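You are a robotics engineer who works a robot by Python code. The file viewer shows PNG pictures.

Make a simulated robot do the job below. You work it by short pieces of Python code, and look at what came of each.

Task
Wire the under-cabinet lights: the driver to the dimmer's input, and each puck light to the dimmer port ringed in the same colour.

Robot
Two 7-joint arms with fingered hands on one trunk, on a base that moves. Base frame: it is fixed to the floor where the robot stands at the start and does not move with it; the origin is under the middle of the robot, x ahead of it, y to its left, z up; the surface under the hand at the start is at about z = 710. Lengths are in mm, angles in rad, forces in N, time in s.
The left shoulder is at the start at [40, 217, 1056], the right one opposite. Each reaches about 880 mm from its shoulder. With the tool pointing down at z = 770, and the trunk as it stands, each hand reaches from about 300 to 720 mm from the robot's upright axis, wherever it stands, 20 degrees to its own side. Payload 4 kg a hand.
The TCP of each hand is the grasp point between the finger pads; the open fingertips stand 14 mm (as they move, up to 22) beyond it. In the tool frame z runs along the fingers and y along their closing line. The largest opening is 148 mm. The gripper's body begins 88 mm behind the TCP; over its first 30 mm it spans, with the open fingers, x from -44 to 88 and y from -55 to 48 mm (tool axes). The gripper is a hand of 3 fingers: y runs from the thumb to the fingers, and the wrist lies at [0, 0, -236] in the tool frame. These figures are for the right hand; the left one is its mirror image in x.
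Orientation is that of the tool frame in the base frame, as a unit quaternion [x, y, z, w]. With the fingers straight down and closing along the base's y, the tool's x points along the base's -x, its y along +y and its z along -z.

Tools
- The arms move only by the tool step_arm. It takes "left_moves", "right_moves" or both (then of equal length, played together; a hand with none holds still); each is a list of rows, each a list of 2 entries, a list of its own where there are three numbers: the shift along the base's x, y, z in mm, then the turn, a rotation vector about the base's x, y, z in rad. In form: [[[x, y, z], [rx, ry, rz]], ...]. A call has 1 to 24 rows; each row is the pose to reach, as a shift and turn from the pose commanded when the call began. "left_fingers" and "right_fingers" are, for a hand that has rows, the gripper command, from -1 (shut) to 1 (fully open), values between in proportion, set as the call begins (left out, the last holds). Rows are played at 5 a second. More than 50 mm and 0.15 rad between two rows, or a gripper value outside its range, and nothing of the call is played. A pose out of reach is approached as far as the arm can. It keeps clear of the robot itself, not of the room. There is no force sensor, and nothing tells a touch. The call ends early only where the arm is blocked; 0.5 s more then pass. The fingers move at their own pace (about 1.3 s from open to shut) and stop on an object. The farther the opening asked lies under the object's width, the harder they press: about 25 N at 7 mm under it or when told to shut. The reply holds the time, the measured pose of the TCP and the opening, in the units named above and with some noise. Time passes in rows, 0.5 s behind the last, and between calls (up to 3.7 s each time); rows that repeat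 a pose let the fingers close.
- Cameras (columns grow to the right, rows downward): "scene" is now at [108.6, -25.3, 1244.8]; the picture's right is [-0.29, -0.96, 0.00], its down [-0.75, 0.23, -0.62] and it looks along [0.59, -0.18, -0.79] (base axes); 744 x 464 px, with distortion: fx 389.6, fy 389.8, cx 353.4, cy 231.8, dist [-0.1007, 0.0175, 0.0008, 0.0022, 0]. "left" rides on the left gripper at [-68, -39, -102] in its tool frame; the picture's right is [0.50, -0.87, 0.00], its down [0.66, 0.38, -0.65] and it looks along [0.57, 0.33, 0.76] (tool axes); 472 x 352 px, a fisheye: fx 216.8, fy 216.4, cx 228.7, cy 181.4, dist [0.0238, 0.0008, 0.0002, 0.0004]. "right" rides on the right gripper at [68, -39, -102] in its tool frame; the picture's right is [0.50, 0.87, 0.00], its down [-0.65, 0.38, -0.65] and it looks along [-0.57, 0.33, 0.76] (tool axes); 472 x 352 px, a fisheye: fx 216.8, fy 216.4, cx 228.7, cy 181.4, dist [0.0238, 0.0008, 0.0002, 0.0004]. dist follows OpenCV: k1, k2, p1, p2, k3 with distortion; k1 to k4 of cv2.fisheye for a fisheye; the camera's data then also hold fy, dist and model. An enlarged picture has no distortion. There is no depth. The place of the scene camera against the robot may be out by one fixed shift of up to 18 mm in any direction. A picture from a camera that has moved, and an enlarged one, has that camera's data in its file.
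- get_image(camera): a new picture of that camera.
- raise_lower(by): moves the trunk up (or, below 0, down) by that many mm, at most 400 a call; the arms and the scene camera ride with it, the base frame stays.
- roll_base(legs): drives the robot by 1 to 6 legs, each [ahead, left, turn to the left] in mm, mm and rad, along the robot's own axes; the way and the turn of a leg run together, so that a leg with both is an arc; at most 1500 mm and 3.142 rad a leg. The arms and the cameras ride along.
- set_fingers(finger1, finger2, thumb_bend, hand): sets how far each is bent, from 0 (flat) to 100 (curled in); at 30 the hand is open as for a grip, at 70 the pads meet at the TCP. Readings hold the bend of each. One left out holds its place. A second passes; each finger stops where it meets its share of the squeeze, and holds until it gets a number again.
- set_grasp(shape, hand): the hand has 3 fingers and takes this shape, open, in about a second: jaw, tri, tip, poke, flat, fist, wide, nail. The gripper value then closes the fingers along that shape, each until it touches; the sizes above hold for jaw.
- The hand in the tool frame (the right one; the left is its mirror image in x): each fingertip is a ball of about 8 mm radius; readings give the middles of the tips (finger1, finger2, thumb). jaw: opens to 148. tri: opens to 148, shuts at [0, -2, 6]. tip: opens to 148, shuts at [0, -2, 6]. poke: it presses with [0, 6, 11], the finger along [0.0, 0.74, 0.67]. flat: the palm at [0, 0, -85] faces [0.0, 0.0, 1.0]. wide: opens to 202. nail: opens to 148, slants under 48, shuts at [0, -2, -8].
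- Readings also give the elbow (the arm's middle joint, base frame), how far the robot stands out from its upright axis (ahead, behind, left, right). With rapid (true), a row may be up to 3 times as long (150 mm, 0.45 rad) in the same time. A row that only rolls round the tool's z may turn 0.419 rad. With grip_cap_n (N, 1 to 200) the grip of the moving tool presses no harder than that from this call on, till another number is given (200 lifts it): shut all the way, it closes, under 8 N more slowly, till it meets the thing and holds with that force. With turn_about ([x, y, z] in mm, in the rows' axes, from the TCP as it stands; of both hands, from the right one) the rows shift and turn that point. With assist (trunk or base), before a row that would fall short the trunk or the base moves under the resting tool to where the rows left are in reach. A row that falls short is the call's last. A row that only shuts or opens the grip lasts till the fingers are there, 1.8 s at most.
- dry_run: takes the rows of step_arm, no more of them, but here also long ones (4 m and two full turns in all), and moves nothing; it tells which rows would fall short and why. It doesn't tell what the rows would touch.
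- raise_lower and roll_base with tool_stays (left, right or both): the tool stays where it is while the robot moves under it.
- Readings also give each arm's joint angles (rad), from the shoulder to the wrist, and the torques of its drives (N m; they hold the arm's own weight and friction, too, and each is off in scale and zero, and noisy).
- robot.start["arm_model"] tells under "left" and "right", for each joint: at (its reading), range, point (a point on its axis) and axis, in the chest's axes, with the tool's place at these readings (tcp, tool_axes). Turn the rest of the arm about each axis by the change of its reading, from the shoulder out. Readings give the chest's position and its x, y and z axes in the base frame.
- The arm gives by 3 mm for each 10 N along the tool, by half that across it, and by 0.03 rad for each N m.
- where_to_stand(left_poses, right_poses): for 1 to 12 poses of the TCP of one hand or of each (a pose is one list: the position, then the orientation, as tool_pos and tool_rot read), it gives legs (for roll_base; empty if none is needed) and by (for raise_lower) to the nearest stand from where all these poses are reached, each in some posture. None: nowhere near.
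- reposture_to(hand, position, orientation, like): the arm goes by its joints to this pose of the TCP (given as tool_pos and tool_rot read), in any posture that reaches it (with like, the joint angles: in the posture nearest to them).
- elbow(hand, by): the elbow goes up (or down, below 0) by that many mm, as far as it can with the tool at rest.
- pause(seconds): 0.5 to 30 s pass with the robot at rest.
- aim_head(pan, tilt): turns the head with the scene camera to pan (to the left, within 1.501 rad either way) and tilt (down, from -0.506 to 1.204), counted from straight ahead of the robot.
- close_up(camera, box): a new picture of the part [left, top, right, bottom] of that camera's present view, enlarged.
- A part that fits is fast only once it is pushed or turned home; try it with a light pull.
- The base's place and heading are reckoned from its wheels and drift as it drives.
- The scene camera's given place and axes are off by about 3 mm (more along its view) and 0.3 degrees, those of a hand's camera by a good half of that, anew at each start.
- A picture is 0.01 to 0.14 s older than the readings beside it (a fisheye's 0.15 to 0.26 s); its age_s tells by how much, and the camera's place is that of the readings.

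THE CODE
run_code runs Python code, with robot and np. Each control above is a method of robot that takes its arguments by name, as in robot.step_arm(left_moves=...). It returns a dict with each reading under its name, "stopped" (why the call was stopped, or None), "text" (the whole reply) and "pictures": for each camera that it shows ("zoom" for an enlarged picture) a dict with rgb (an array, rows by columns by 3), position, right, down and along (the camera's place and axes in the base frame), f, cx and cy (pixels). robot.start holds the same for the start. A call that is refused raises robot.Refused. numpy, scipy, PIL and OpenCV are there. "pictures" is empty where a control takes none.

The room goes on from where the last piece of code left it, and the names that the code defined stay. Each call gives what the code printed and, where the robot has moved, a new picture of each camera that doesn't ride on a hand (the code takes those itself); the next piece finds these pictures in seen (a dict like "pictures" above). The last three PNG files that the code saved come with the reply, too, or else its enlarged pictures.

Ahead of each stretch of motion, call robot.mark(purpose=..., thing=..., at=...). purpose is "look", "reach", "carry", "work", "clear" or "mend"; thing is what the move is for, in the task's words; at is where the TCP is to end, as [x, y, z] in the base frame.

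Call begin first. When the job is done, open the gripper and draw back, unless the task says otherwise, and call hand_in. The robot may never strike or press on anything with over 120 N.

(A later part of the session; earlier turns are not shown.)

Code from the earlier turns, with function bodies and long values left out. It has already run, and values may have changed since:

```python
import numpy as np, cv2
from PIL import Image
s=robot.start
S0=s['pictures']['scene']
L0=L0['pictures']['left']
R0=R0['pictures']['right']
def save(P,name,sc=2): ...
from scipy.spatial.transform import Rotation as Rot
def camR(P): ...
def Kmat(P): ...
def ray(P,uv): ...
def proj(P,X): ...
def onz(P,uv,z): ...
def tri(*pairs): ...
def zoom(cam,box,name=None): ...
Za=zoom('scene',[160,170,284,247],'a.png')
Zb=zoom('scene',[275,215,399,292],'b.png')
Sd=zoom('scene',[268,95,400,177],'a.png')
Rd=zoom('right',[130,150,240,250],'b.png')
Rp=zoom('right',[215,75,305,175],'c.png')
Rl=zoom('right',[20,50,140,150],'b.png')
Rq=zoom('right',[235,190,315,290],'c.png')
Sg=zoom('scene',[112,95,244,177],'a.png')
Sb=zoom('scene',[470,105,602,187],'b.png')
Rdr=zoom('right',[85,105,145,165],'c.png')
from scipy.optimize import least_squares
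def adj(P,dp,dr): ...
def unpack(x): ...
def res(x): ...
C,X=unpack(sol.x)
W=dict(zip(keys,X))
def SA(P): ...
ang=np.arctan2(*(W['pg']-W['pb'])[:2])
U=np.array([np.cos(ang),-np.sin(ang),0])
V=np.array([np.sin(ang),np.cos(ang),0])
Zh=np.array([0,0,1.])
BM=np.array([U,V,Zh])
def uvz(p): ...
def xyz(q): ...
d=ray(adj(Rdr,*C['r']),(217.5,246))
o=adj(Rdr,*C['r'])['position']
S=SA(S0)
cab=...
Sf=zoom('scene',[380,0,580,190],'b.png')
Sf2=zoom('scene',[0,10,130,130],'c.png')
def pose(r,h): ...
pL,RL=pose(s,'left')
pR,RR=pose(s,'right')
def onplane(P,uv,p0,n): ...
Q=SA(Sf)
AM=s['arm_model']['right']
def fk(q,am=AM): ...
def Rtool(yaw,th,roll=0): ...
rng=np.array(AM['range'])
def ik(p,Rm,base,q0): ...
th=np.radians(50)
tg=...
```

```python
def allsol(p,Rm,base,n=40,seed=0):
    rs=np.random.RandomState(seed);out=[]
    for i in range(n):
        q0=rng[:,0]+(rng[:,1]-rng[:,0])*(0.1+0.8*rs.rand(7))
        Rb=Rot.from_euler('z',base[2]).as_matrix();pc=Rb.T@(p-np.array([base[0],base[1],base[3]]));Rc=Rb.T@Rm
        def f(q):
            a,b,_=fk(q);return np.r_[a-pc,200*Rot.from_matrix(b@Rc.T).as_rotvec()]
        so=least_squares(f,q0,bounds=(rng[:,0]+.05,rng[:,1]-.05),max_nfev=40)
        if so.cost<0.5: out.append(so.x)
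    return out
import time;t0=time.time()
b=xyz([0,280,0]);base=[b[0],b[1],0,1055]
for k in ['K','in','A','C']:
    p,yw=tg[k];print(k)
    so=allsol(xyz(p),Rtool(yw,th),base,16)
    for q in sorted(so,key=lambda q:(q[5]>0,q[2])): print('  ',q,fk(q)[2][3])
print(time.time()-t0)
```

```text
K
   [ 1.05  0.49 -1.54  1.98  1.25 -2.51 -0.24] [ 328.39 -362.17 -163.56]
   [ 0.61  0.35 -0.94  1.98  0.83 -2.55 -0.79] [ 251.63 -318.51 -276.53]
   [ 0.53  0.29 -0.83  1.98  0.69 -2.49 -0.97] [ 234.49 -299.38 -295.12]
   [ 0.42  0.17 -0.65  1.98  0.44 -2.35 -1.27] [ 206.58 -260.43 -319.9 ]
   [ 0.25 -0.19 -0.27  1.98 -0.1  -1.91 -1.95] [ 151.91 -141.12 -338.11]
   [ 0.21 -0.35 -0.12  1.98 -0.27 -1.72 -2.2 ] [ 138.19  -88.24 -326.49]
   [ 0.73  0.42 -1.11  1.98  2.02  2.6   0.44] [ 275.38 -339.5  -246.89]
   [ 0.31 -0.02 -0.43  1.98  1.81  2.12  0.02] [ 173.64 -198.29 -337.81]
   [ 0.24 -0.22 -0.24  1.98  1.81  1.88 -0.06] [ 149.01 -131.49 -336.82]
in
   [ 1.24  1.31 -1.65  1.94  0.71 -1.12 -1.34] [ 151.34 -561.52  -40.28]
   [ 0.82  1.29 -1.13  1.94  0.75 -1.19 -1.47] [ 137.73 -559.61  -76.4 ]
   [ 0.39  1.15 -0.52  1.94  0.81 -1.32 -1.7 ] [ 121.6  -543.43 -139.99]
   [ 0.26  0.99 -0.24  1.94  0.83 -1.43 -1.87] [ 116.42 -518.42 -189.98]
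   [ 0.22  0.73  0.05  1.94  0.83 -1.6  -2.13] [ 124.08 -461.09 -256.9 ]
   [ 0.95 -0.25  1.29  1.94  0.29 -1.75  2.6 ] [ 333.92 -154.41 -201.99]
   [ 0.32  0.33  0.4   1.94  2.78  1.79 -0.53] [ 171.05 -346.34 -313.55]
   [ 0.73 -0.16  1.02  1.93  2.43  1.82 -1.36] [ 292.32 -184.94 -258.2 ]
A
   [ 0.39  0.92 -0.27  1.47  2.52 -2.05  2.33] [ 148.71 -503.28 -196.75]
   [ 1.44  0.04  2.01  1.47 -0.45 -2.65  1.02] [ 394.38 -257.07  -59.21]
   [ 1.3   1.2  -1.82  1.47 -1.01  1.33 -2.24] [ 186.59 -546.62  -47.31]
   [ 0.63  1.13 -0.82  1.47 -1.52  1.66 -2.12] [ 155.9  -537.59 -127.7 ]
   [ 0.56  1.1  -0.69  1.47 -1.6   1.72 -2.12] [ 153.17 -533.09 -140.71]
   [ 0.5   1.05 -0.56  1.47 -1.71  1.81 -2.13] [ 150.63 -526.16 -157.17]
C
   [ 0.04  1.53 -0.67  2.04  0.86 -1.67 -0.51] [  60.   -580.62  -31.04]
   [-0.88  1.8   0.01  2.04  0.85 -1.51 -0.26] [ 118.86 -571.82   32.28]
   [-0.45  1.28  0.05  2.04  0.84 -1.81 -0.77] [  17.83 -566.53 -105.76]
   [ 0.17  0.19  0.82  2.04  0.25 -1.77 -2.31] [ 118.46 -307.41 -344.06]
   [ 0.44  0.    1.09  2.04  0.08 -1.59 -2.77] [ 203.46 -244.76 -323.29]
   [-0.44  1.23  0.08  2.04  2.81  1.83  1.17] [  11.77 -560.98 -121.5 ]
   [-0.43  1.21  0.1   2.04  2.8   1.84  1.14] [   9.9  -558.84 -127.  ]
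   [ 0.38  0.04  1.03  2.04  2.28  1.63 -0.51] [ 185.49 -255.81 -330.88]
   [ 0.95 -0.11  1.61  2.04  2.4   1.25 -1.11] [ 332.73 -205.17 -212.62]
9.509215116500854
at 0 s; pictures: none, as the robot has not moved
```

```python
def ik_j3(p,Rm,base,j3,q0,lim=False):
    Rb=Rot.from_euler('z',base[2]).as_matrix();pc=Rb.T@(p-np.array([base[0],base[1],base[3]]));Rc=Rb.T@Rm
    def f(q):
        a,b,_=fk(q);return np.r_[a-pc,200*Rot.from_matrix(b@Rc.T).as_rotvec(),100*(q[2]-j3)]
    so=least_squares(f,q0,max_nfev=60);q=so.x;q[4:]=(q[4:]+np.pi)%(2*np.pi)-np.pi
    return q,so.cost
for bu,bv,hd in [(0,280,0),(0,290,-0.37)]:
  b=xyz([bu,bv,0]);base=[b[0],b[1],hd,1055];print('BASE',bu,bv,hd)
  for k,(p,yw) in tg.items():
    for j3 in(-1.2,-0.5):
        out=[]
        for sg in(-1,1):
            for j5 in (0.8,-2,2.5):
                q,c=ik_j3(xyz(p),Rtool(yw,th),base,j3,np.array([0.8,0.7,j3,1.6,j5,sg*1.5,-1.]))
                if c<0.5 and q[5]*sg>0: out.append(q);break
        print(k,j3,out[0][:4] if out else None,*[q[4:] for q in out],fk(out[0])[2][3] if out else '')
```

```text
BASE 0 280 0
K -1.2 [ 0.8   0.44 -1.2   1.98] [ 1.08 -2.6  -0.48] [2.1  2.6  0.53] [ 287.94 -348.08 -229.37]
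K -0.5 [ 0.34  0.05 -0.5   1.98] [ 0.22 -2.2  -1.53] [1.81 2.2  0.05] [ 183.48 -219.24 -334.1 ]
in -1.2 [ 0.88  1.29 -1.2   1.94] [ 0.75 -1.18 -1.45] [-3.04  1.18  1.04] [ 139.57 -560.24  -70.97]
in -0.5 [ 0.37  1.14 -0.5   1.94] [ 0.81 -1.33 -1.71] [-3.08  1.33  0.69] [ 121.01 -542.08 -143.43]
drv -1.2 [ 0.75  1.55 -1.2   1.71] [ 0.72 -0.61 -1.76] [-2.73  0.61  1.07] [  66.41 -581.12  -16.4 ]
drv -0.5 [ 0.07  1.54 -0.5   1.71] [ 0.75 -0.63 -1.8 ] [-2.72  0.63  1.02] [  63.4  -581.    -22.84]
A -1.2 [-1.75  3.13 -1.2   1.47] [-0.19 -2.87  1.21] [-1.31  1.5  -2.15] [ 392.18 -250.41  -74.54]
A -0.5 [ 0.47  1.03 -0.5   1.47] [ 2.55 -1.85  2.18] [-1.76  1.85 -2.13] [ 149.82 -522.7  -164.33]
red -1.2 [ 0.97  0.87 -1.2   1.91] [ 0.85 -1.69 -1.23] [2.96 1.69 0.88] [ 254.92 -476.74 -134.05]
red -0.5 [ 0.56  0.59 -0.5   1.91] [ 0.71 -1.86 -1.67] [2.68 1.86 0.29] [ 223.68 -407.94 -248.15]
pr -1.2 [ 1.04  0.39 -1.2   1.58] [ 0.84 -1.9  -1.16] [2.76 1.9  0.77] [ 342.38 -330.5  -163.06]
pr -0.5 [ 0.69  0.08 -0.5   1.58] [ 0.36 -1.89 -1.76] [2.29 1.89 0.17] [ 287.88 -232.   -263.94]
B -1.2 [ 0.48  1.64 -1.2   1.79] [ 2.93 -0.88  1.44] [-0.68  0.88 -2.17] [  46.55 -582.69    2.87]
B -0.5 [-1.04  2.25 -0.5   1.79] [-1.92 -1.16  0.37] [-0.42  0.83 -2.36] [ 237.39 -508.52   90.93]
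pg -1.2 [ 1.12  0.02 -1.2   1.1 ] [ 0.7  -1.76 -1.24] [2.76 1.76 0.81] [ 369.88 -195.74 -146.83]
pg -0.5 [ 0.85 -0.22 -0.5   1.1 ] [ 0.07 -1.67 -1.75] [2.2  1.67 0.38] [ 318.86 -123.   -211.37]
C -1.2 [ 0.55  1.54 -1.2   2.04] [ 0.86 -1.66 -0.49] [3.   1.66 1.65] [  64.3  -580.75  -25.53]
C -0.5 [-0.12  1.52 -0.5   2.04] [ 0.86 -1.68 -0.53] [2.98 1.68 1.6 ] [  57.41 -580.43  -34.88]
pb -1.2 [ 0.61  1.59 -1.2   1.12] [-0.74  0.27 -0.77] [  56.24 -582.1    -9.76]
pb -0.5 [-0.14  1.61 -0.5   1.12] [-0.55  0.25 -0.9 ] [  61.26 -581.92   -2.6 ]
BASE 0 290 -0.37
K -1.2 [ 0.79  0.07 -1.2   1.71] [ 0.69 -2.2  -1.04] [2.28 2.2  0.55] [ 305.24 -215.61 -246.72]
K -0.5 [ 0.32 -0.35 -0.5   1.71] [-0.15 -1.73 -2.04] [1.93 1.73 0.04] [ 168.33  -78.19 -311.19]
in -1.2 [ 1.05  0.76 -1.2   1.63] [ 0.83 -1.19 -1.82] [-2.97  1.19  0.67] [ 286.79 -448.   -130.74]
in -0.5 [ 0.69  0.5  -0.5   1.63] [ 0.77 -1.46 -2.23] [3.08 1.46 0.08] [ 263.83 -379.87 -234.15]
drv -1.2 [ 1.05  0.98 -1.2   1.43] [ 1.02 -0.81 -2.27] [-2.54  0.81  0.45] [ 236.61 -505.26 -100.42]
drv -0.5 [ 0.7   0.79 -0.5   1.43] [ 1.02 -1.13 -2.54] [-2.74  1.13 -0.01] [ 229.08 -465.67 -184.91]
A -1.2 [ 1.08  0.62 -1.2   1.06] [ 2.67 -1.89  2.02] [-1.68  1.89 -2.33] [ 317.98 -405.34 -135.49]
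A -0.5 [ 0.84  0.43 -0.5   1.06] [ 2.49 -2.45  2.45] [-2.54  2.45 -2.59] [ 305.24 -357.29 -202.76]
red -1.2 [ 1.05  0.38 -1.2   1.57] [ 0.77 -1.53 -1.57] [3.01 1.53 0.67] [ 343.7  -327.27 -162.78]
red -0.5 [ 0.69  0.07 -0.5   1.57] [ 0.47 -1.65 -2.13] [2.62 1.65 0.01] [ 289.27 -229.17 -262.77]
pr -1.2 [ 1.07 -0.07 -1.2   1.19] [ 0.64 -1.59 -1.51] [2.84 1.59 0.69] [ 359.19 -162.08 -161.4 ]
pr -0.5 [ 0.76 -0.35 -0.5   1.19] [ 0.07 -1.52 -2.09] [2.32 1.52 0.17] [ 288.26  -79.37 -225.87]
B -1.2 [ 0.89  1.11 -1.2   1.56] [ 2.56 -1.31  2.  ] [-1.32  1.31 -1.87] [ 188.32 -531.42 -106.75]
B -0.5 [-2.48  2.36 -0.5   5.1 ] [-0.75 -1.93  2.24] [-1.81  1.72 -1.87] [ 168.51 -483.27 -211.84]
pg -1.2 [ 1.23 -0.62 -1.2   0.23] [ 0.46 -1.1  -1.67] [3.01 1.09 0.88] [304.04  18.6  -81.41]
pg -0.5 [ 1.16 -0.67 -0.5   0.23] [-0.21 -1.08 -1.8 ] [2.35 1.08 0.77] [300.74  21.3  -84.3 ]
C -1.2 [ 0.87  1.04 -1.2   1.8 ] [ 0.86 -1.78 -0.89] [2.89 1.78 1.15] [ 203.02 -516.38 -126.06]
C -0.5 [ 0.45  0.81 -0.5   1.8 ] [ 0.69 -1.89 -1.25] [2.61 1.89 0.67] [ 173.84 -471.59 -222.49]
pb -1.2 [ 1.13  0.98 -1.2   0.74] [ 1.95 -0.67  2.82] [-1.53  0.67 -0.66] [ 245.27 -504.14  -84.85]
pb -0.5 [ 0.91  0.87 -0.5   0.74] [ 1.53 -0.93  2.88] [-2.1   0.93 -0.75] [ 248.2  -485.11 -128.29]
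at 0 s; pictures: none, as the robot has not moved
```

```python
b=xyz([0,265,0]);base=[b[0],b[1],0,1055];print(b)
Kf=[onz(SA(Za),uv,720.5) for uv in [(315,137),(305,157),(271,214),(258,239),(432,151),(423,171),(392,231),(380,257)]]
print(uvz(np.array(Kf)))
q0=np.array(s['right_joint angles'])
def showpath(qa,qb,base,n=11):
    for t in np.linspace(0,1,n):
        q=qa+(qb-qa)*t;p,Rm,pts=fk(q);Rb=Rot.from_euler('z',base[2]).as_matrix();o=np.array([base[0],base[1],base[3]])
        print(round(t,1),'tcp',uvz(Rb@p+o).round(),'z',uvz(Rb@Rm[:,2]),'wrist',uvz(Rb@pts[5]+o).round(),'elbow',uvz(Rb@pts[3]+o).round())
for j3 in(-1.5,-1.0):
    q,c=ik_j3(xyz([540,300,810]),Rtool(-0.2,th),base,j3,np.array([0.8,0.5,j3,1.9,1.0,-2.4,-.5]));print(q,c)
    showpath(q0,q,base)
print(uvz(np.array(s['left_tool_pos'])+b))
sh=-b
def qt(Rm): return list(Rot.from_matrix(Rm).as_quat())
print(robot.where_to_stand(right_poses=[list(xyz(p))+qt(Rtool(yw,th)) for p,yw in tg.values()])['text'])
```

```text
[ 96.57 246.78   0.  ]
[[594.77 332.07 720.5 ]
 [585.75 332.53 720.5 ]
 [560.61 335.55 720.5 ]
 [549.97 336.23 720.5 ]
 [591.73 292.4  720.5 ]
 [582.8  292.85 720.5 ]
 [556.69 295.39 720.5 ]
 [545.77 296.01 720.5 ]]
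[ 1.25  0.45 -1.52  2.13  2.08  3.14  0.41] 9.26402725804114
0.0 tcp [ 439.  199. 1023.] z [ 0.01  0.   -1.  ] wrist [ 438.  198. 1259.] elbow [ 438.  -60. 1153.]
0.1 tcp [ 336.  178. 1023.] z [-0.46 -0.17 -0.87] wrist [ 443.  219. 1229.] elbow [ 447.  -46. 1138.]
0.2 tcp [ 266.  146. 1076.] z [-0.76 -0.39 -0.52] wrist [ 446.  237. 1199.] elbow [ 456.  -31. 1122.]
0.3 tcp [ 251.  121. 1158.] z [-0.82 -0.57 -0.04] wrist [ 445.  255. 1167.] elbow [ 463.  -17. 1104.]
0.4 tcp [ 296.  115. 1236.] z [-0.62 -0.66  0.43] wrist [ 442.  271. 1136.] elbow [ 468.   -3. 1085.]
0.5 tcp [ 384.  135. 1280.] z [-0.22 -0.63  0.74] wrist [ 436.  285. 1105.] elbow [ 472.   11. 1064.]
0.6 tcp [ 490.  177. 1266.] z [ 0.27 -0.51  0.82] wrist [ 427.  297. 1074.] elbow [ 474.   24. 1043.]
0.7 tcp [ 580.  229. 1192.] z [ 0.7  -0.34  0.63] wrist [ 415.  309. 1044.] elbow [ 474.   37. 1021.]
0.8 tcp [ 626.  275. 1072.] z [ 0.95 -0.18  0.24] wrist [ 401.  318. 1016.] elbow [473.  49. 999.]
0.9 tcp [612. 302. 933.] z [ 0.97 -0.1  -0.24] wrist [385. 326. 988.] elbow [469.  60. 976.]
1.0 tcp [542. 300. 810.] z [ 0.75 -0.14 -0.65] wrist [366. 333. 963.] elbow [463.  71. 952.]
[ 0.76  0.36 -0.97  2.15  1.49  3.14 -0.25] 308.410028094965
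0.0 tcp [ 439.  199. 1023.] z [ 0.01  0.   -1.  ] wrist [ 438.  198. 1259.] elbow [ 438.  -60. 1153.]
0.1 tcp [ 343.  186. 1015.] z [-0.43 -0.14 -0.89] wrist [ 444.  220. 1225.] elbow [ 451.  -42. 1127.]
0.2 tcp [ 275.  158. 1051.] z [-0.73 -0.34 -0.59] wrist [ 446.  239. 1191.] elbow [ 462.  -24. 1097.]
0.3 tcp [ 254.  126. 1114.] z [-0.81 -0.55 -0.18] wrist [ 446.  256. 1157.] elbow [ 468.   -7. 1064.]
0.4 tcp [ 285.  103. 1177.] z [-0.67 -0.71  0.23] wrist [ 442.  270. 1123.] elbow [ 471.    8. 1030.]
0.5 tcp [ 360.   98. 1214.] z [-0.32 -0.79  0.53] wrist [ 435.  283. 1089.] elbow [469.  23. 993.]
0.6 tcp [ 457.  114. 1207.] z [ 0.13 -0.76  0.64] wrist [ 425.  293. 1057.] elbow [462.  35. 956.]
0.7 tcp [ 547.  150. 1148.] z [ 0.57 -0.64  0.52] wrist [ 414.  302. 1026.] elbow [450.  46. 919.]
0.8 tcp [ 603.  200. 1046.] z [ 0.86 -0.46  0.21] wrist [399. 308. 997.] elbow [434.  56. 882.]
0.9 tcp [606. 253. 921.] z [ 0.95 -0.25 -0.21] wrist [384. 313. 970.] elbow [412.  63. 847.]
1.0 tcp [551. 300. 800.] z [ 0.79 -0.07 -0.62] wrist [366. 316. 945.] elbow [387.  70. 814.]
[433.92 694.78 991.5 ]
legs: [[75.0, 75.0, 0.0], [0.0, 0.0, 1.047]]
by: 0.0
at 0 s; pictures: scene
```

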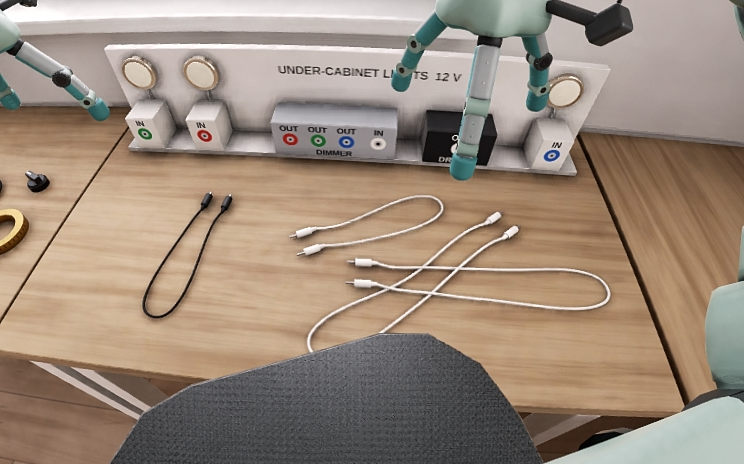

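```python
FD=np.array([-np.sqrt(3)/2,-0.5,0])   # plug's forward direction in the tool's xy plane
FL=np.cross(FD,[0,0,1.])              # plug's left, in the tool frame
def Rtool(yaw,th,roll=0):
    f=np.cos(yaw)*U+np.sin(yaw)*V
    z=np.sin(th)*f-np.cos(th)*Zh; fd=np.cos(th)*f+np.sin(th)*Zh; l=np.cross(fd,z)
    Rm=np.array([fd,l,z]).T@np.array([FD,FL,[0,0,1.]])
    return Rot.from_rotvec(f*roll).as_matrix()@Rm
print(Rtool(0,0),FL)
th=np.radians(18)
for bu,bv,hd in [(50,275,0),(70,290,-0.15)]:
  b=xyz([bu,bv,0]);base=[b[0],b[1],hd,1055];print('BASE',bu,bv,hd,b)
  for k,(p,yw) in tg.items():
    for j3 in(-1.4,-1.9):
        q,c=ik_j3(xyz(p),Rtool(yw,th),base,j3,np.array([1.5,0.7,j3,1.6,-2.1,1.8,1.5]))
        print(k,q,round(c,1),fk(q)[2][3].round())
Lb=zoom('left',[260,120,470,280],'a.png')
Rb_=zoom('right',[300,0,470,170],'b.png')
print(uvz(onz(L0,(310,152),700)),uvz(onz(L0,(345,230),700)))
```

```text
[[-0.99 -0.15  0.  ]
 [-0.15  0.99  0.  ]
 [ 0.    0.   -1.  ]] [-0.5   0.87  0.  ]
BASE 50 275 0 [146.78 237.87   0.  ]
K [ 1.16  0.57 -1.4   1.96 -2.97  2.18  2.17] 0.0 [ 335. -388. -121.]
K [ 1.53  0.54 -1.9   1.96 -2.54  1.69  2.62] 0.0 [ 362. -381.  -20.]
in [ 1.27  1.24 -1.4   1.77 -2.39  1.54  1.54] 0.0 [ 176. -553.  -37.]
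in [ 1.65  1.23 -1.9   1.77 -2.24  1.35  1.67] 0.0 [ 183. -552.    4.]
drv [ 1.22  1.47 -1.4   1.56 -2.13  1.32  1.18] 0.0 [  98. -577.  -16.]
drv [ 1.67  1.47 -1.9   1.56 -2.06  1.25  1.22] 0.0 [ 101. -577.   -2.]
A [ 1.11  1.26 -1.4   2.06 -1.97  1.43 -0.29] 0.0 [ 164. -555.  -56.]
A [ 1.52  1.25 -1.9   2.06 -1.84  1.23 -0.23] 0.0 [ 178. -554.  -16.]
red [ 1.31  0.86 -1.4   1.74 -2.59  1.78  1.75] 0.0 [ 289. -473.  -61.]
red [ 1.64  0.84 -1.9   1.74 -2.3   1.44  2.  ] 0.0 [ 300. -469.   11.]
pr [ 1.34  0.4  -1.4   1.4  -2.69  1.88  1.8 ] 0.0 [ 376. -331.  -71.]
pr [ 1.63  0.38 -1.9   1.4  -2.21  1.46  2.1 ] 0.0 [ 385. -325.   12.]
B [ 0.9   1.66 -1.4   2.29 -1.95  1.06  0.13] 0.0 [  35. -583.    8.]
B [ 1.45  1.67 -1.9   2.29 -1.98  1.14  0.09] 0.0 [  27. -583.   -8.]
pg [ 1.39 -0.01 -1.4   0.84 -2.66  1.77  1.72] 0.0 [ 395. -183.  -59.]
pg [ 1.57 -0.03 -1.9   0.84 -2.07  1.46  1.93] 0.0 [ 400. -179.   -6.]
C [ 0.91  1.72 -1.4   1.93 -2.36  1.27  2.32] 0.0 [  17. -582.   21.]
C [ 1.51  1.73 -1.9   1.93 -2.44  1.41  2.21] 0.0 [   4. -581.   -7.]
pb [ 1.19  1.48 -1.4   0.92 -1.75  1.27  0.47] 0.0 [  94. -578.  -17.]
pb [ 1.6   1.48 -1.9   0.92 -1.65  1.21  0.48] 0.0 [  97. -578.   -6.]
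BASE 70 290 -0.15 [170.87 244.55   0.  ]
K [ 1.15  0.43 -1.4   1.93 -3.03  2.23  2.08] 0.0 [ 353. -340. -132.]
K [ 1.53  0.4  -1.9   1.93 -2.53  1.68  2.6 ] 0.0 [ 382. -332.  -20.]
in [ 1.29  1.08 -1.4   1.73 -2.42  1.58  1.49] 0.0 [ 228. -524.  -47.]
in [ 1.65  1.06 -1.9   1.73 -2.21  1.32  1.66] 0.0 [ 237. -522.    7.]
drv [ 1.27  1.3  -1.4   1.52 -2.18  1.39  1.13] 0.0 [ 158. -560.  -31.]
drv [ 1.65  1.29 -1.9   1.52 -2.02  1.23  1.21] 0.0 [ 164. -560.    2.]
A [ 1.14  1.1  -1.4   2.03 -2.02  1.52 -0.35] 0.0 [ 212. -529.  -73.]
A [ 1.52  1.09 -1.9   2.03 -1.83  1.24 -0.26] 0.0 [ 230. -527.  -17.]
red [ 1.32  0.7  -1.4   1.7  -2.61  1.8   1.7 ] 0.0 [ 326. -428.  -68.]
red [ 1.64  0.68 -1.9   1.7  -2.27  1.41  1.98] 0.0 [ 337. -423.   13.]
pr [ 1.34  0.24 -1.4   1.35 -2.72  1.88  1.75] 0.0 [ 389. -275.  -75.]
pr [ 1.62  0.22 -1.9   1.35 -2.18  1.44  2.07] 0.0 [ 398. -269.   12.]
B [ 0.99  1.51 -1.4   2.26 -1.99  1.21  0.05] 0.0 [  82. -579.  -23.]
B [ 1.47  1.51 -1.9   2.26 -1.97  1.17  0.06] 0.0 [  86. -579.  -14.]
pg [ 1.38 -0.18 -1.4   0.77 -2.67  1.75  1.68] 0.0 [ 384. -123.  -59.]
pg [ 1.57 -0.19 -1.9   0.77 -2.06  1.46  1.88] 0.0 [ 388. -119.   -9.]
C [ 1.03  1.56 -1.4   1.9  -2.44  1.42  2.19] 0.0 [  66. -581.  -11.]
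C [ 1.52  1.56 -1.9   1.9  -2.43  1.41  2.19] 0.0 [  66. -581.  -10.]
pb [ 1.28  1.3  -1.4   0.85 -1.86  1.34  0.42] 0.0 [ 159. -560.  -30.]
pb [ 1.58  1.29 -1.9   0.85 -1.6   1.21  0.44] 0.0 [ 164. -560.   -7.]
[232.78 275.27 700.  ] [-104.84  107.21  700.  ]
at 0 s; pictures: a.png, b.png
```

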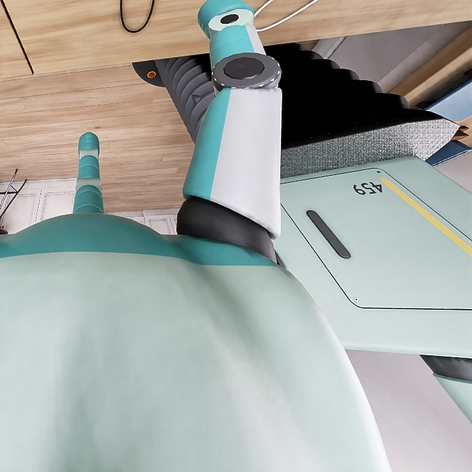

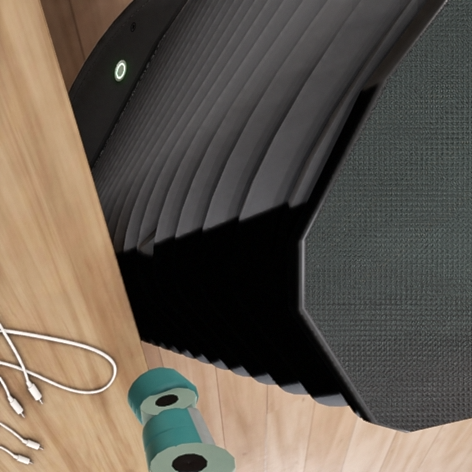

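```python
Sc=zoom('scene',[100,290,580,464],'a.png')
for a in [(380,333),(429,334),(480,362),(190,386),(142,415)]:
    for b_ in [(302,238),(302,312),(377,425),(410,432)]:
        X_,e=tri((S,a),(Rb_,b_))
        if e[0]<4: print(a,b_,X_,uvz(X_),e)
```

```text
(380, 333) (302, 312) [233.39 -77.69 936.51] [245.65  12.71 936.51] [0.9, 0.9]
(429, 334) (302, 238) [ 219.84 -118.21  934.99] [247.8  -29.96 934.99] [0.3, 0.3]
(190, 386) (377, 425) [232.88  81.31 937.08] [187.23 160.58 937.08] [1.3, 1.3]
(142, 415) (377, 425) [223.88 126.73 915.42] [162.3  199.6  915.42] [2.5, 2.5]
(142, 415) (410, 432) [219.71 119.83 936.18] [160.93 191.66 936.18] [0.8, 0.8]
at 0 s; pictures: a.png
```

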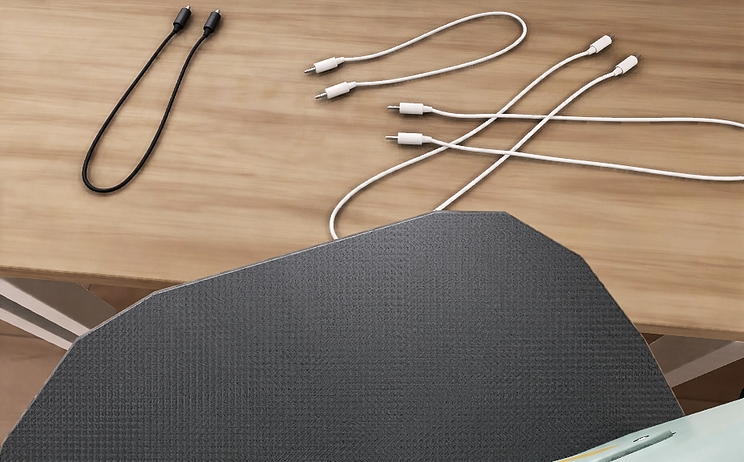

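```python
b=xyz([-3,170,0])
robot.mark(purpose='reach',thing='black driver cable, first plug',at=[float(v) for v in xyz([562,295,722])])
r=robot.roll_base(legs=[[float(b[0]),float(b[1]),0.0]])
print(r['text'])
```

```text
t: 2.2
left_tool_pos: [619.6, 394.7, 991.1]
left_tool_rot: [0.002, 1.0, 0.0, -0.001]
left_gripper_width: 147.9
left_shape: jaw
left_bend: [30.0, 30.0, 30.0]
left_fingertips: [[-70.9, 41.3, 6.0], [71.1, 40.8, 5.6], [-0.1, -81.6, 5.7]]
left_joint angles: [2.011, 0.606, -1.782, 1.333, -1.95, 2.096, -1.574]
left_joint torques: [21.04, -0.97, 4.89, 0.63, -0.15, -0.03, -0.22]
left_elbow: [392.3, 551.6, 1185.6]
right_tool_pos: [451.4, -67.7, 1018.1]
right_tool_rot: [0.002, 1.0, -0.001, 0.0]
right_gripper_width: 147.7
right_shape: jaw
right_bend: [30.0, 30.0, 30.0]
right_fingertips: [[71.5, 40.2, 7.2], [-70.5, 40.8, 5.6], [0.5, -81.5, 5.7]]
right_joint angles: [1.902, 0.813, -1.307, 2.007, -2.089, 2.466, 1.913]
right_joint torques: [21.1, -1.05, 5.34, -1.9, 0.01, 0.03, 0.18]
right_elbow: [349.1, -306.8, 1150.0]
trunk travel left (down, up): [-225.0, 281.0]
robot x, y, heading: [56.7, 156.8, -0.004]
stands out: [655.0, 276.0, 474.0, 534.0]
chest position: [62.5, 154.1, 1054.1]
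chest axes: [[1.0, -0.0046, -0.0043], [0.0046, 1.0, 0.0006], [0.0043, -0.0006, 1.0]]
head pan, tilt: [-0.295, 0.901]
at 2 s; pictures: scene
```

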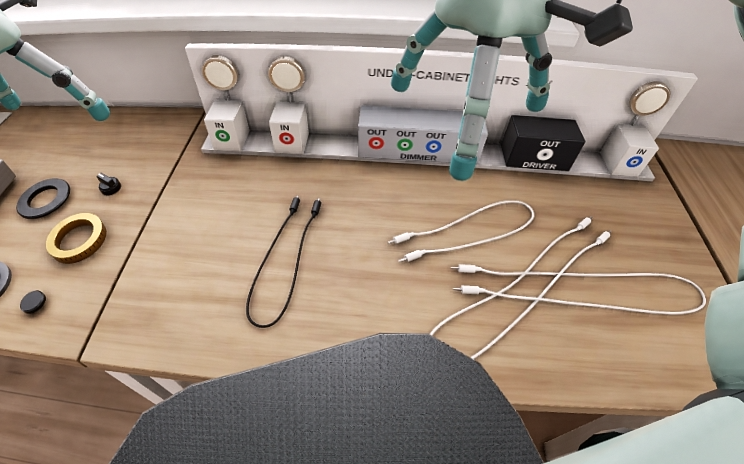

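```python
from scipy.ndimage import map_coordinates, gaussian_filter
def getim(cam): return robot.get_image(camera=cam)['pictures'][cam]
def zat(cam,X_,half=None,P=None,name=None):
    if P is None: P=getim(cam)
    uv=proj(P,X_);H,Wd=P['rgb'].shape[:2]
    if cam=='scene': hw=half or 62;hh=hw*464/744
    else: hw=hh=half or 40
    cx=np.clip(uv[0],hw,Wd-hw);cy=np.clip(uv[1],hh,H-hh)
    return zoom(cam,[cx-hw,cy-hh,cx+hw,cy+hh],name)
def edges(P,pts,nrm,w):
    if '_sm' not in P: P['_sm']=gaussian_filter(P['rgb'].astype(float),(0.7,0.7,0))
    im=P['_sm'];t=np.arange(-w,w+.01,0.25)
    q=pts[:,None,:]+t[None,:,None]*nrm[:,None,:]
    pr=np.stack([map_coordinates(im[...,c],[q[...,1],q[...,0]],order=1,mode='nearest') for c in range(3)],-1)
    g=np.linalg.norm(pr[:,4:]-pr[:,:-4],axis=-1);tt=t[2:-2]
    i=np.argmax(g*np.exp(-0.5*(tt/(1.2*w))**2),1);gm=g[np.arange(len(i)),i]
    off=np.zeros(len(i))
    for k in range(len(i)):
        sl=slice(max(0,i[k]-4),i[k]+5);ww=np.maximum(g[k,sl]-0.6*gm[k],0);off[k]=(ww*tt[sl]).sum()/(ww.sum()+1e-9)
    H,Wd=im.shape[:2];ok=(pts[:,0]>2)&(pts[:,0]<Wd-3)&(pts[:,1]>2)&(pts[:,1]<H-3)
    return pts+off[:,None]*nrm,gm*ok
def ringpts(P,c,rad,n=72,nv=None):
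    nv=U if nv is None else nv; e1=np.cross(Zh,nv);e1/=np.linalg.norm(e1);e2=np.cross(nv,e1)
    a=np.arange(n)*2*np.pi/n
    p=proj(P,c+rad*(np.cos(a)[:,None]*e1+np.sin(a)[:,None]*e2));tg_=np.roll(p,-1,0)-np.roll(p,1,0)
    nr=np.c_[tg_[:,1],-tg_[:,0]];return p,nr/np.linalg.norm(nr,axis=1)[:,None]
def draw(P,curves,name,sc=1,dots=None):
    im=cv2.resize(P['rgb'],None,fx=sc,fy=sc,interpolation=cv2.INTER_CUBIC).copy()
    for c in curves:
        for p in np.atleast_2d(c): cv2.circle(im,(int(round((p[0]+.5)*sc-.5)),int(round((p[1]+.5)*sc-.5))),1,(255,0,255),-1)
    for c in dots or []:
        for p in np.atleast_2d(c): cv2.circle(im,(int(round((p[0]+.5)*sc-.5)),int(round((p[1]+.5)*sc-.5))),1,(0,255,0),-1)
    if name: Image.fromarray(im).save(name)
    return im
def fit_ring_plane(P,c0,rad=15.,ws=(12,6,3,3)):
    # centre in the face plane and radius
    x=np.array([0,0,rad])
    for w in ws:
        p,nr=ringpts(P,c0+x[0]*V+x[1]*Zh,x[2]);e,g=edges(P,p,nr,w);ok=g>8
        f=lambda x:((ringpts(P,c0+x[0]*V+x[1]*Zh,x[2])[0]-e)*nr).sum(1)[ok]
        so=least_squares(f,x,loss='cauchy',f_scale=0.7 if w<5 else 2);x=so.x
    return c0+x[0]*V+x[1]*Zh,x[2],np.median(abs(so.fun))
for k,Z in [('red',Sd),('green',Sd),('blue',Sd),('in',Sd),('pg',Sg),('pr',Sg),('pb',Sb)]:
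    c,rad,e=fit_ring_plane(SA(Z),W[k]);print(k,uvz(c),rad,e)
for k,Z in [('red',Rd),('green',Rd),('blue',Rd),('in',Rd),('pg',Rq),('pr',Rq),('pb',Rl)]:
    c,rad,e=fit_ring_plane(adj(Z,*C['r']),W[k],ws=(5,3,2));print(k,uvz(c),rad,e)
S1=seen['scene'];Z1={}
for k in ['red','green','blue','pg','pr','pb','drv']:
    Z1[k]=zat('scene',W[k]-C['s'][0],P=S1)
    c,rad,e=fit_ring_plane(SA(Z1[k]),W[k],ws=(20,12,6,3,3));print(k,uvz(c),rad,e)
draw(Z1['drv'],[ringpts(SA(Z1['drv']),c,rad)[0]],'a.png');
ZK=zat('scene',xyz([572,312,720])-C['s'][0],P=S1,name='b.png')
```

```text
red [703.24 193.58 766.24] 14.552857237389832 0.0635448401273049
green [703.28 138.67 766.06] 14.567337522969051 0.04920422111479966
blue [703.29  83.79 765.89] 14.618615292424195 0.0893244952976157
in [703.42  22.72 765.63] 14.598511789862892 0.05943100666592732
pg [703.99 498.28 766.42] 14.57471754285971 0.05651524160239145
pr [703.65 368.45 766.35] 14.5913960681282 0.062069440592138786
pb [ 703.99 -312.57  764.31] 14.659563403062501 0.11395142378581627
red [703.24 193.2  766.34] 14.426003980963914 0.03851284896620362
green [703.28 138.32 766.08] 14.494462732301079 0.03356999200810516
blue [703.29  83.45 765.85] 14.559332691198119 0.030534596779883977
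in [703.42  22.41 765.43] 14.675797384621323 0.03867877379934824
pg [703.99 497.73 766.62] 14.354300784600037 0.029246010086670014
pr [703.65 367.93 766.51] 14.37260010201816 0.026068593267546368
pb [ 703.99 -313.26  763.38] 14.599717507207167 0.0447462245898231
red [703.24 192.34 765.81] 11.070596066093966 0.9611157681109967
green [703.28 137.11 765.17] 11.061207235031992 0.9632723991115795
blue [703.29  82.   764.47] 11.182084093667305 1.0032696497213704
pg [703.99 493.02 766.95] 14.569069654906745 0.0798601401810318
pr [703.65 363.55 766.35] 14.589942919043427 0.08516215656019827
pb [ 703.99 -321.21  761.33] 14.781626619305023 0.15257460985883758
drv [ 703.6  -138.61  762.95] 14.707085965045598 0.11140601636997291
at 2 s; pictures: a.png, b.png
```

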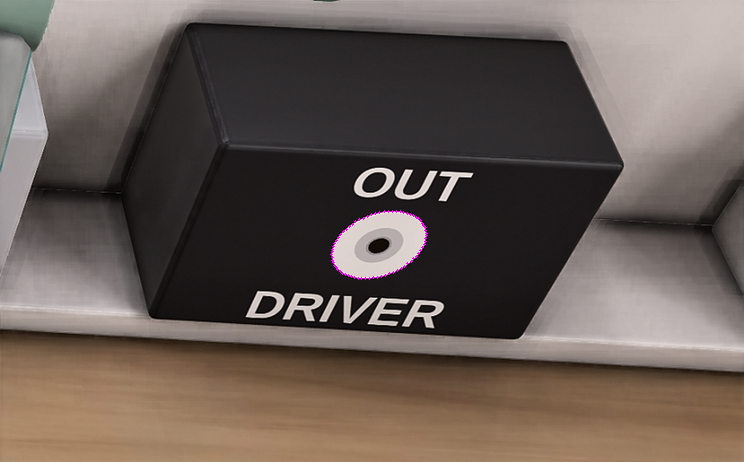

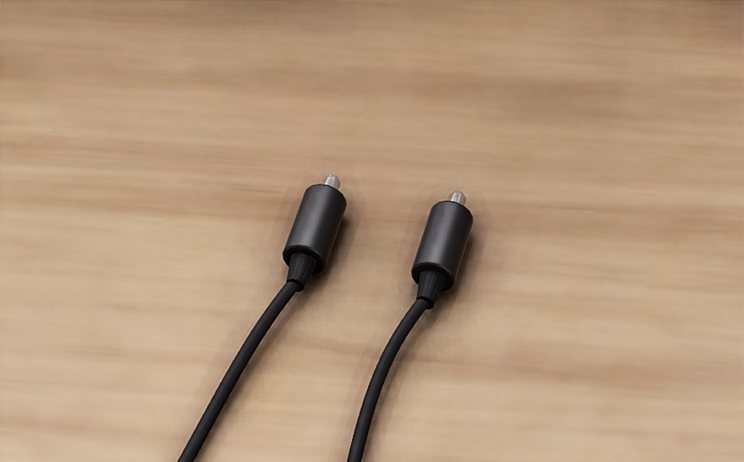

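```python
PHI=np.arange(48)*2*np.pi/48
def basis(d):
    a=np.cross(d,[0.13,0.21,0.97]);a/=np.linalg.norm(a);return a,np.cross(d,a)
def circs(P,c,d,sr):
    a,b_=basis(d);ring=np.cos(PHI)[:,None]*a+np.sin(PHI)[:,None]*b_
    X_=c+sr[:,0,None,None]*d+sr[:,1,None,None]*ring[None]
    return proj(P,X_.reshape(-1,3)).reshape(len(sr),len(PHI),2)
def profile(g):
    rb,Lb,rp,Lp=g;bv=0.5
    body=[(0,rb-bv),(-bv,rb)]+[(-t,rb) for t in np.linspace(2,Lb-2,12)]+[(-Lb+bv,rb),(-Lb,rb-bv)]
    pin=[(t,rp) for t in np.linspace(0,Lp-rp,7)]+[(Lp-rp+rp*np.sin(a),rp*np.cos(a)) for a in (0.5,1.0,1.45)]
    rel=[(-Lb,4.3),(-Lb-10,3.0)]
    return np.array(body+pin+rel),[range(0,16),range(16,26),range(26,28)]
def plug_samples(P,c,d,g):
    sr,parts=profile(g);cs=circs(P,c,d,sr)
    hull=[cv2.convexHull(cs[list(p)].reshape(-1,2).astype(np.float32)) for p in parts]
    ax=cs[0].mean(0)-cs[15].mean(0);ax/=np.linalg.norm(ax);px=np.array([-ax[1],ax[0]])
    S_=[]
    for i in list(range(2,14))+list(range(17,23)):
        S_+=[((i,i),px),((i,i),-px)]
    for a in np.linspace(0.25,np.pi-0.25,13):
        n=np.cos(a)*px+np.sin(a)*ax;S_+=[((0,1),n),((14,15),-n)]
    for a in np.linspace(0.5,np.pi-0.5,5): S_.append(((22,25),np.cos(a)*px+np.sin(a)*ax))
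    out=[]
    for (i,j),n in S_:
        pp=cs[i:j+1].reshape(-1,2);p=pp[np.argmax(pp@n)];me=0 if i<16 else 1
        if any(cv2.pointPolygonTest(h,(float(p[0]),float(p[1])),True)>-2 for k,h in enumerate(hull) if k!=me): continue
        out.append((i,j,n,p))
    return out
def dirv(yaw,pit): return np.cos(pit)*(np.cos(yaw)*U+np.sin(yaw)*V)+np.sin(pit)*Zh
def plug_res(P,c,d,g,sm,e):
    cs=circs(P,c,d,profile(g)[0])
    return np.array([(cs[i:j+1].reshape(-1,2)@n).max()-n@ee for (i,j,n,p),ee in zip(sm,e)])
def fit_plug(Ps,x0,free,ws=(8,4,2.5,2),masks=None,prior=None):
    # x = u,v,z (front face centre), yaw, pitch, rb, Lb, rp, Lp
    x=np.array(x0,float);free=list(free)
    for w in ws:
        D=[]
        for k,P in enumerate(Ps):
            sm=plug_samples(P,xyz(x[:3]),dirv(*x[3:5]),x[5:])
            if masks and masks[k] is not None: sm=[t for t in sm if masks[k](t[3])]
            e,gm=edges(P,np.array([t[3] for t in sm]),np.array([t[2] for t in sm]),w);ok=gm>5
            D.append((P,[t for t,o in zip(sm,ok) if o],e[ok]))
        def f(y):
            xx=x.copy();xx[free]=y
            rr=np.concatenate([plug_res(P,xyz(xx[:3]),dirv(*xx[3:5]),xx[5:],sm,e) for P,sm,e in D])
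            return rr if prior is None else np.r_[rr,prior(xx)]
        so=least_squares(f,x[free],loss='cauchy',f_scale=max(0.6,w/5),x_scale=np.array([1,1,1,.03,.03,1,1,1,1.])[free]);x[free]=so.x
    return x,round(float(np.median(abs(so.fun))),2),len(so.fun)
def plug_pts(P,x): return np.array([t[3] for t in plug_samples(P,xyz(x[:3]),dirv(*x[3:5]),x[5:])])
# dimensions from the first stand (two cameras)
xb,*e=fit_plug([SA(Zb),adj(Rp,*C['r'])],[458.6,47,720.3,1.57,0,6.4,27,1.75,14],range(9));print(xb,e)
xa,*e=fit_plug([SA(Zb),adj(Rp,*C['r'])],[419.5,46,720.3,1.57,0,6.4,27,1.75,14],range(9));print(xa,e)
xk,*e=fit_plug([SA(Za),adj(Rq,*C['r'])],[582.8,292.8,721,-0.1,0,6.6,27,2.7,9.5],range(9));print(xk,e)
xk1,*e=fit_plug([SA(Za),adj(Rq,*C['r'])],[585.7,332.5,721,-0.1,0,6.6,27,2.7,9.5],range(9));print(xk1,e)
draw(Zb,[plug_pts(SA(Zb),xb),plug_pts(SA(Zb),xa)],'a.png',2);draw(Za,[plug_pts(SA(Za),xk),plug_pts(SA(Za),xk1)],'b.png',2);
```

```text
[459.31  47.46 720.26   1.6    0.03   5.99  25.81   0.01  13.56] [0.18, 125]
[420.01  46.37 719.91   1.6   -0.     5.98  25.87   1.57  13.6 ] [0.19, 123]
[581.57 292.6  721.18  -0.1    0.01   6.77  25.54  -0.     8.48] [0.21, 116]
[584.86 332.07 721.8   -0.12   0.04   6.77  25.41   2.23   9.  ] [0.23, 112]
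at 2 s; pictures: a.png, b.png
```

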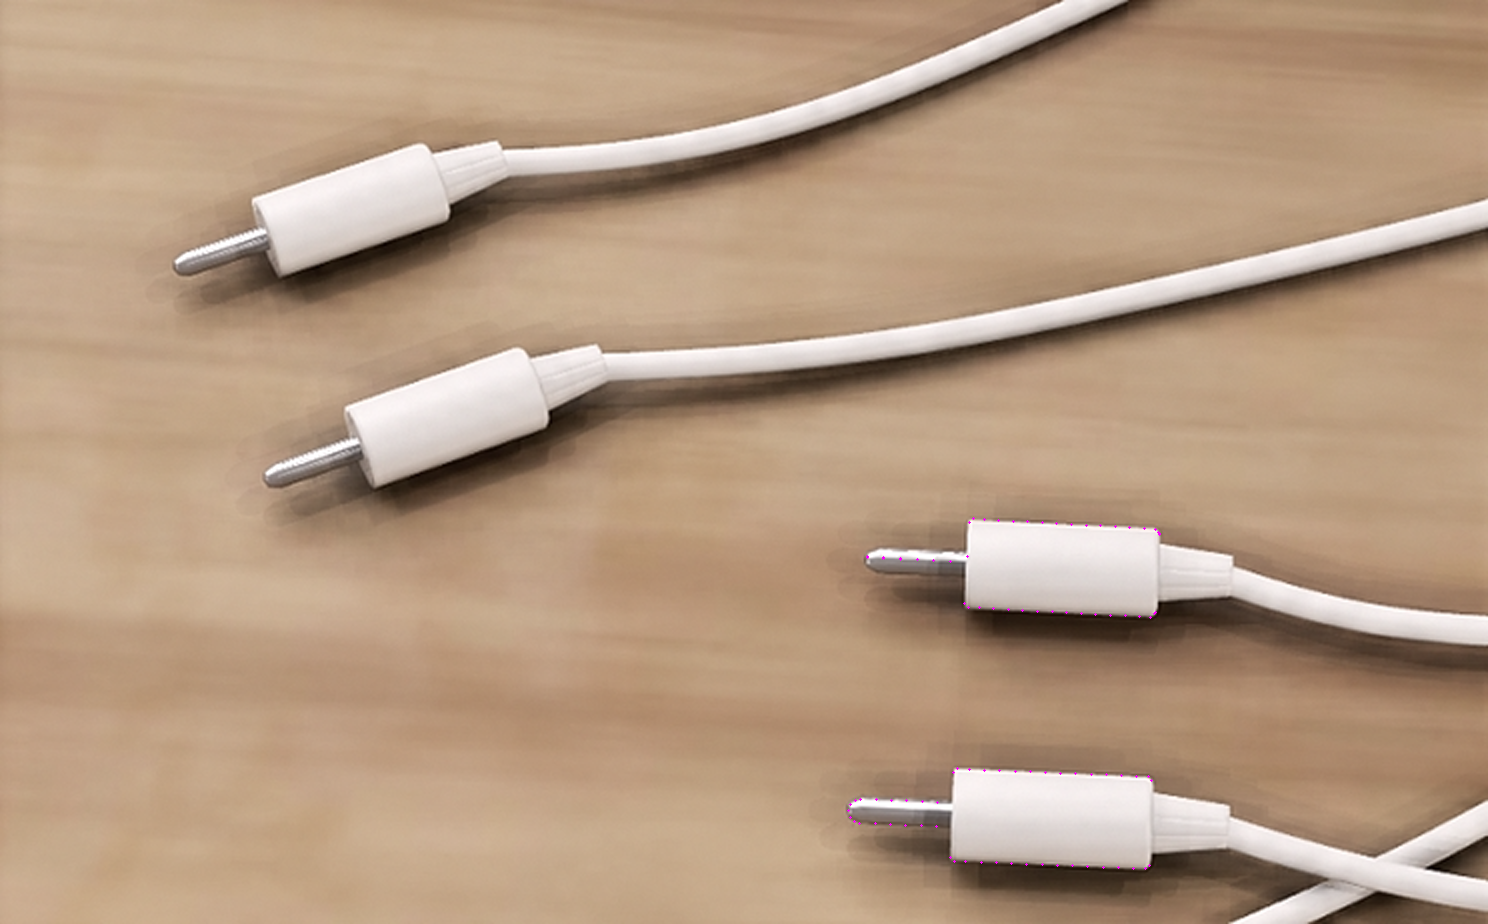

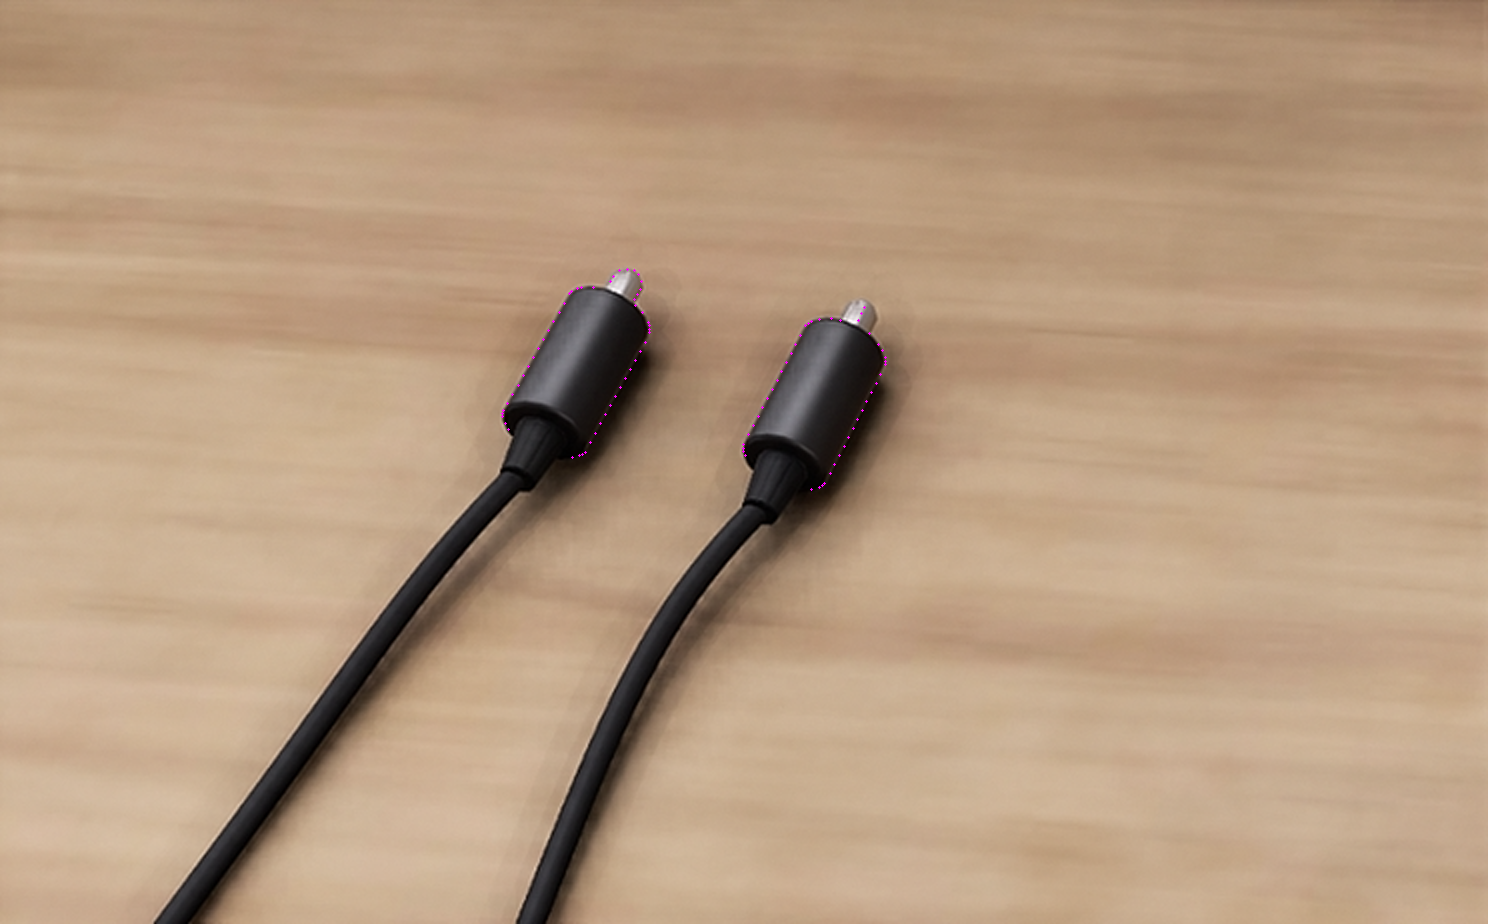

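```python
GW=[6.0,26.,1.75,14.];GK=[6.9,26.,2.75,9.5];ZT=714.2
O=np.zeros(3)
def uvz(p): return (np.array(p)-O)@BM.T
def xyz(q): return np.array(q)@BM+O
SV=dict(pg=498.3,pr=368.4,red=193.5,green=138.5,blue=83.6,drv=-131.9,pb=-312.9);SV['in']=22.6
UF=703.5;ZS=765.6
def sock(k): return xyz([UF,SV[k],ZS])
def refit_board(keys,guess=(0,0)):
    global O,U,V,BM,ang
    P=getim('scene');ob=[]
    for k in keys:
        Z=zat('scene',sock(k)-C['s'][0],P=P);Q=SA(Z);best=None
        for dv in (-6,-3,0,3,6):
            for dz in (-3,0,3):
                c,rad,e=fit_ring_plane(Q,sock(k)+(guess[0]+dv)*V+(guess[1]+dz)*Zh,rad=14.55,ws=(6,4,3))
                if abs(rad-14.55)<0.4 and (best is None or e<best[2]): best=(c,rad,e)
            if best is not None and best[2]<0.15: break
        if best is None: print('no fit',k);continue
        ob.append((k,Q,proj(Q,best[0])));print(k,uvz(best[0]),round(best[1],2),round(best[2],2))
    def f(x):
        a=ang+x[2];u=np.array([np.cos(a),-np.sin(a),0]);v=np.array([np.sin(a),np.cos(a),0])
        return np.concatenate([proj(Q,O+[x[0],x[1],0]+UF*u+SV[k]*v+ZS*Zh)-uv for k,Q,uv in ob])
    so=least_squares(f,[0,0,0],x_scale=[1,1,.002]);x=so.x
    ang=ang+x[2];O=O+[x[0],x[1],0];U=np.array([np.cos(ang),-np.sin(ang),0]);V=np.array([np.sin(ang),np.cos(ang),0]);BM=np.array([U,V,Zh])
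    print('shift',x[:2],np.degrees(x[2]),so.fun)
refit_board(['pg','pr','red','green','blue','drv','pb'],(-6,0))
ZK=zat('scene',xyz([572,312,720])-C['s'][0])
K2,*e=fit_plug([SA(ZK)],[581.6,292.6,721.1,-0.1,0]+GK,[0,1,3]);print(K2,e)
K1,*e=fit_plug([SA(ZK)],[584.8,332,721.1,-0.1,0]+GK,[0,1,3]);print(K1,e)
draw(ZK,[plug_pts(SA(ZK),K2),plug_pts(SA(ZK),K1)],'a.png');
cmd={'p':np.array(r['right_tool_pos'],float),'R':Rot.from_quat(r['right_tool_rot']).as_matrix()}
def mkrows(wps,p0=None,R0=None,smax=42,amax=0.135):
    # wps: list of (pos,R[,smax]); straight pieces between them
    p0=cmd['p'] if p0 is None else p0;R0=cmd['R'] if R0 is None else R0
    rows=[];pa,Ra=p0,R0
    for w in wps:
        pb,Rb=w[:2];sm=w[2] if len(w)>2 else smax
        rv=Rot.from_matrix(Rb@Ra.T).as_rotvec()
        n=max(1,int(np.ceil(max(np.linalg.norm(pb-pa)/sm,np.linalg.norm(rv)/amax)-1e-9)))
        for t in np.arange(1,n+1)/n:
            Rt_=Rot.from_rotvec(rv*t).as_matrix()@Ra
            rows.append([[float(v) for v in pa+(pb-pa)*t-p0],[float(v) for v in Rot.from_matrix(Rt_@R0.T).as_rotvec()]])
        pa,Ra=pb,Rb
    return rows
PIN0=FD*8.4+np.array([0,0,8.5])     # pinch point in the tool frame (first guess)
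def tcp_for(pinch,Rm): return pinch-Rm@PIN0
Rk=Rtool(K2[3],th);pk=xyz(K2[:3])-dirv(K2[3],0)*20.5
wp=[(tcp_for(pk+Zh*70-dirv(K2[3],0)*10,Rk),Rk)]
rows=mkrows(wp);print(len(rows));print(robot.dry_run(right_moves=rows)['text'])
```

```text
pg [703.5  492.77 767.36] 14.55 0.08
pr [703.5  363.42 766.59] 14.58 0.11
red [703.5  188.54 765.37] 14.59 0.1
green [703.5  133.27 764.92] 14.62 0.1
blue [703.5   78.16 764.62] 14.67 0.13
drv [ 703.5  -138.56  763.  ] 14.7 0.11
pb [ 703.5  -320.77  761.76] 14.76 0.16
shift [-1.48  1.32] 0.44669809068724387 [ 0.96  0.39  0.41  0.48 -0.5   0.13 -1.07 -0.16 -1.28 -0.06 -0.53 -0.61  2.28 -0.64]
[580.62 292.18 721.1   -0.08   0.     6.9   26.     2.75   9.5 ] [0.48, 49]
[584.28 331.99 721.1   -0.08   0.     6.9   26.     2.75   9.5 ] [0.45, 50]
8
every row is in reach
right fingertips at the last pose, as now bent (base frame): [[540.0, 109.0, 767.0], [676.0, 120.0, 805.0], [613.0, -7.0, 805.0]]
at 2 s; pictures: scene, a.png
```

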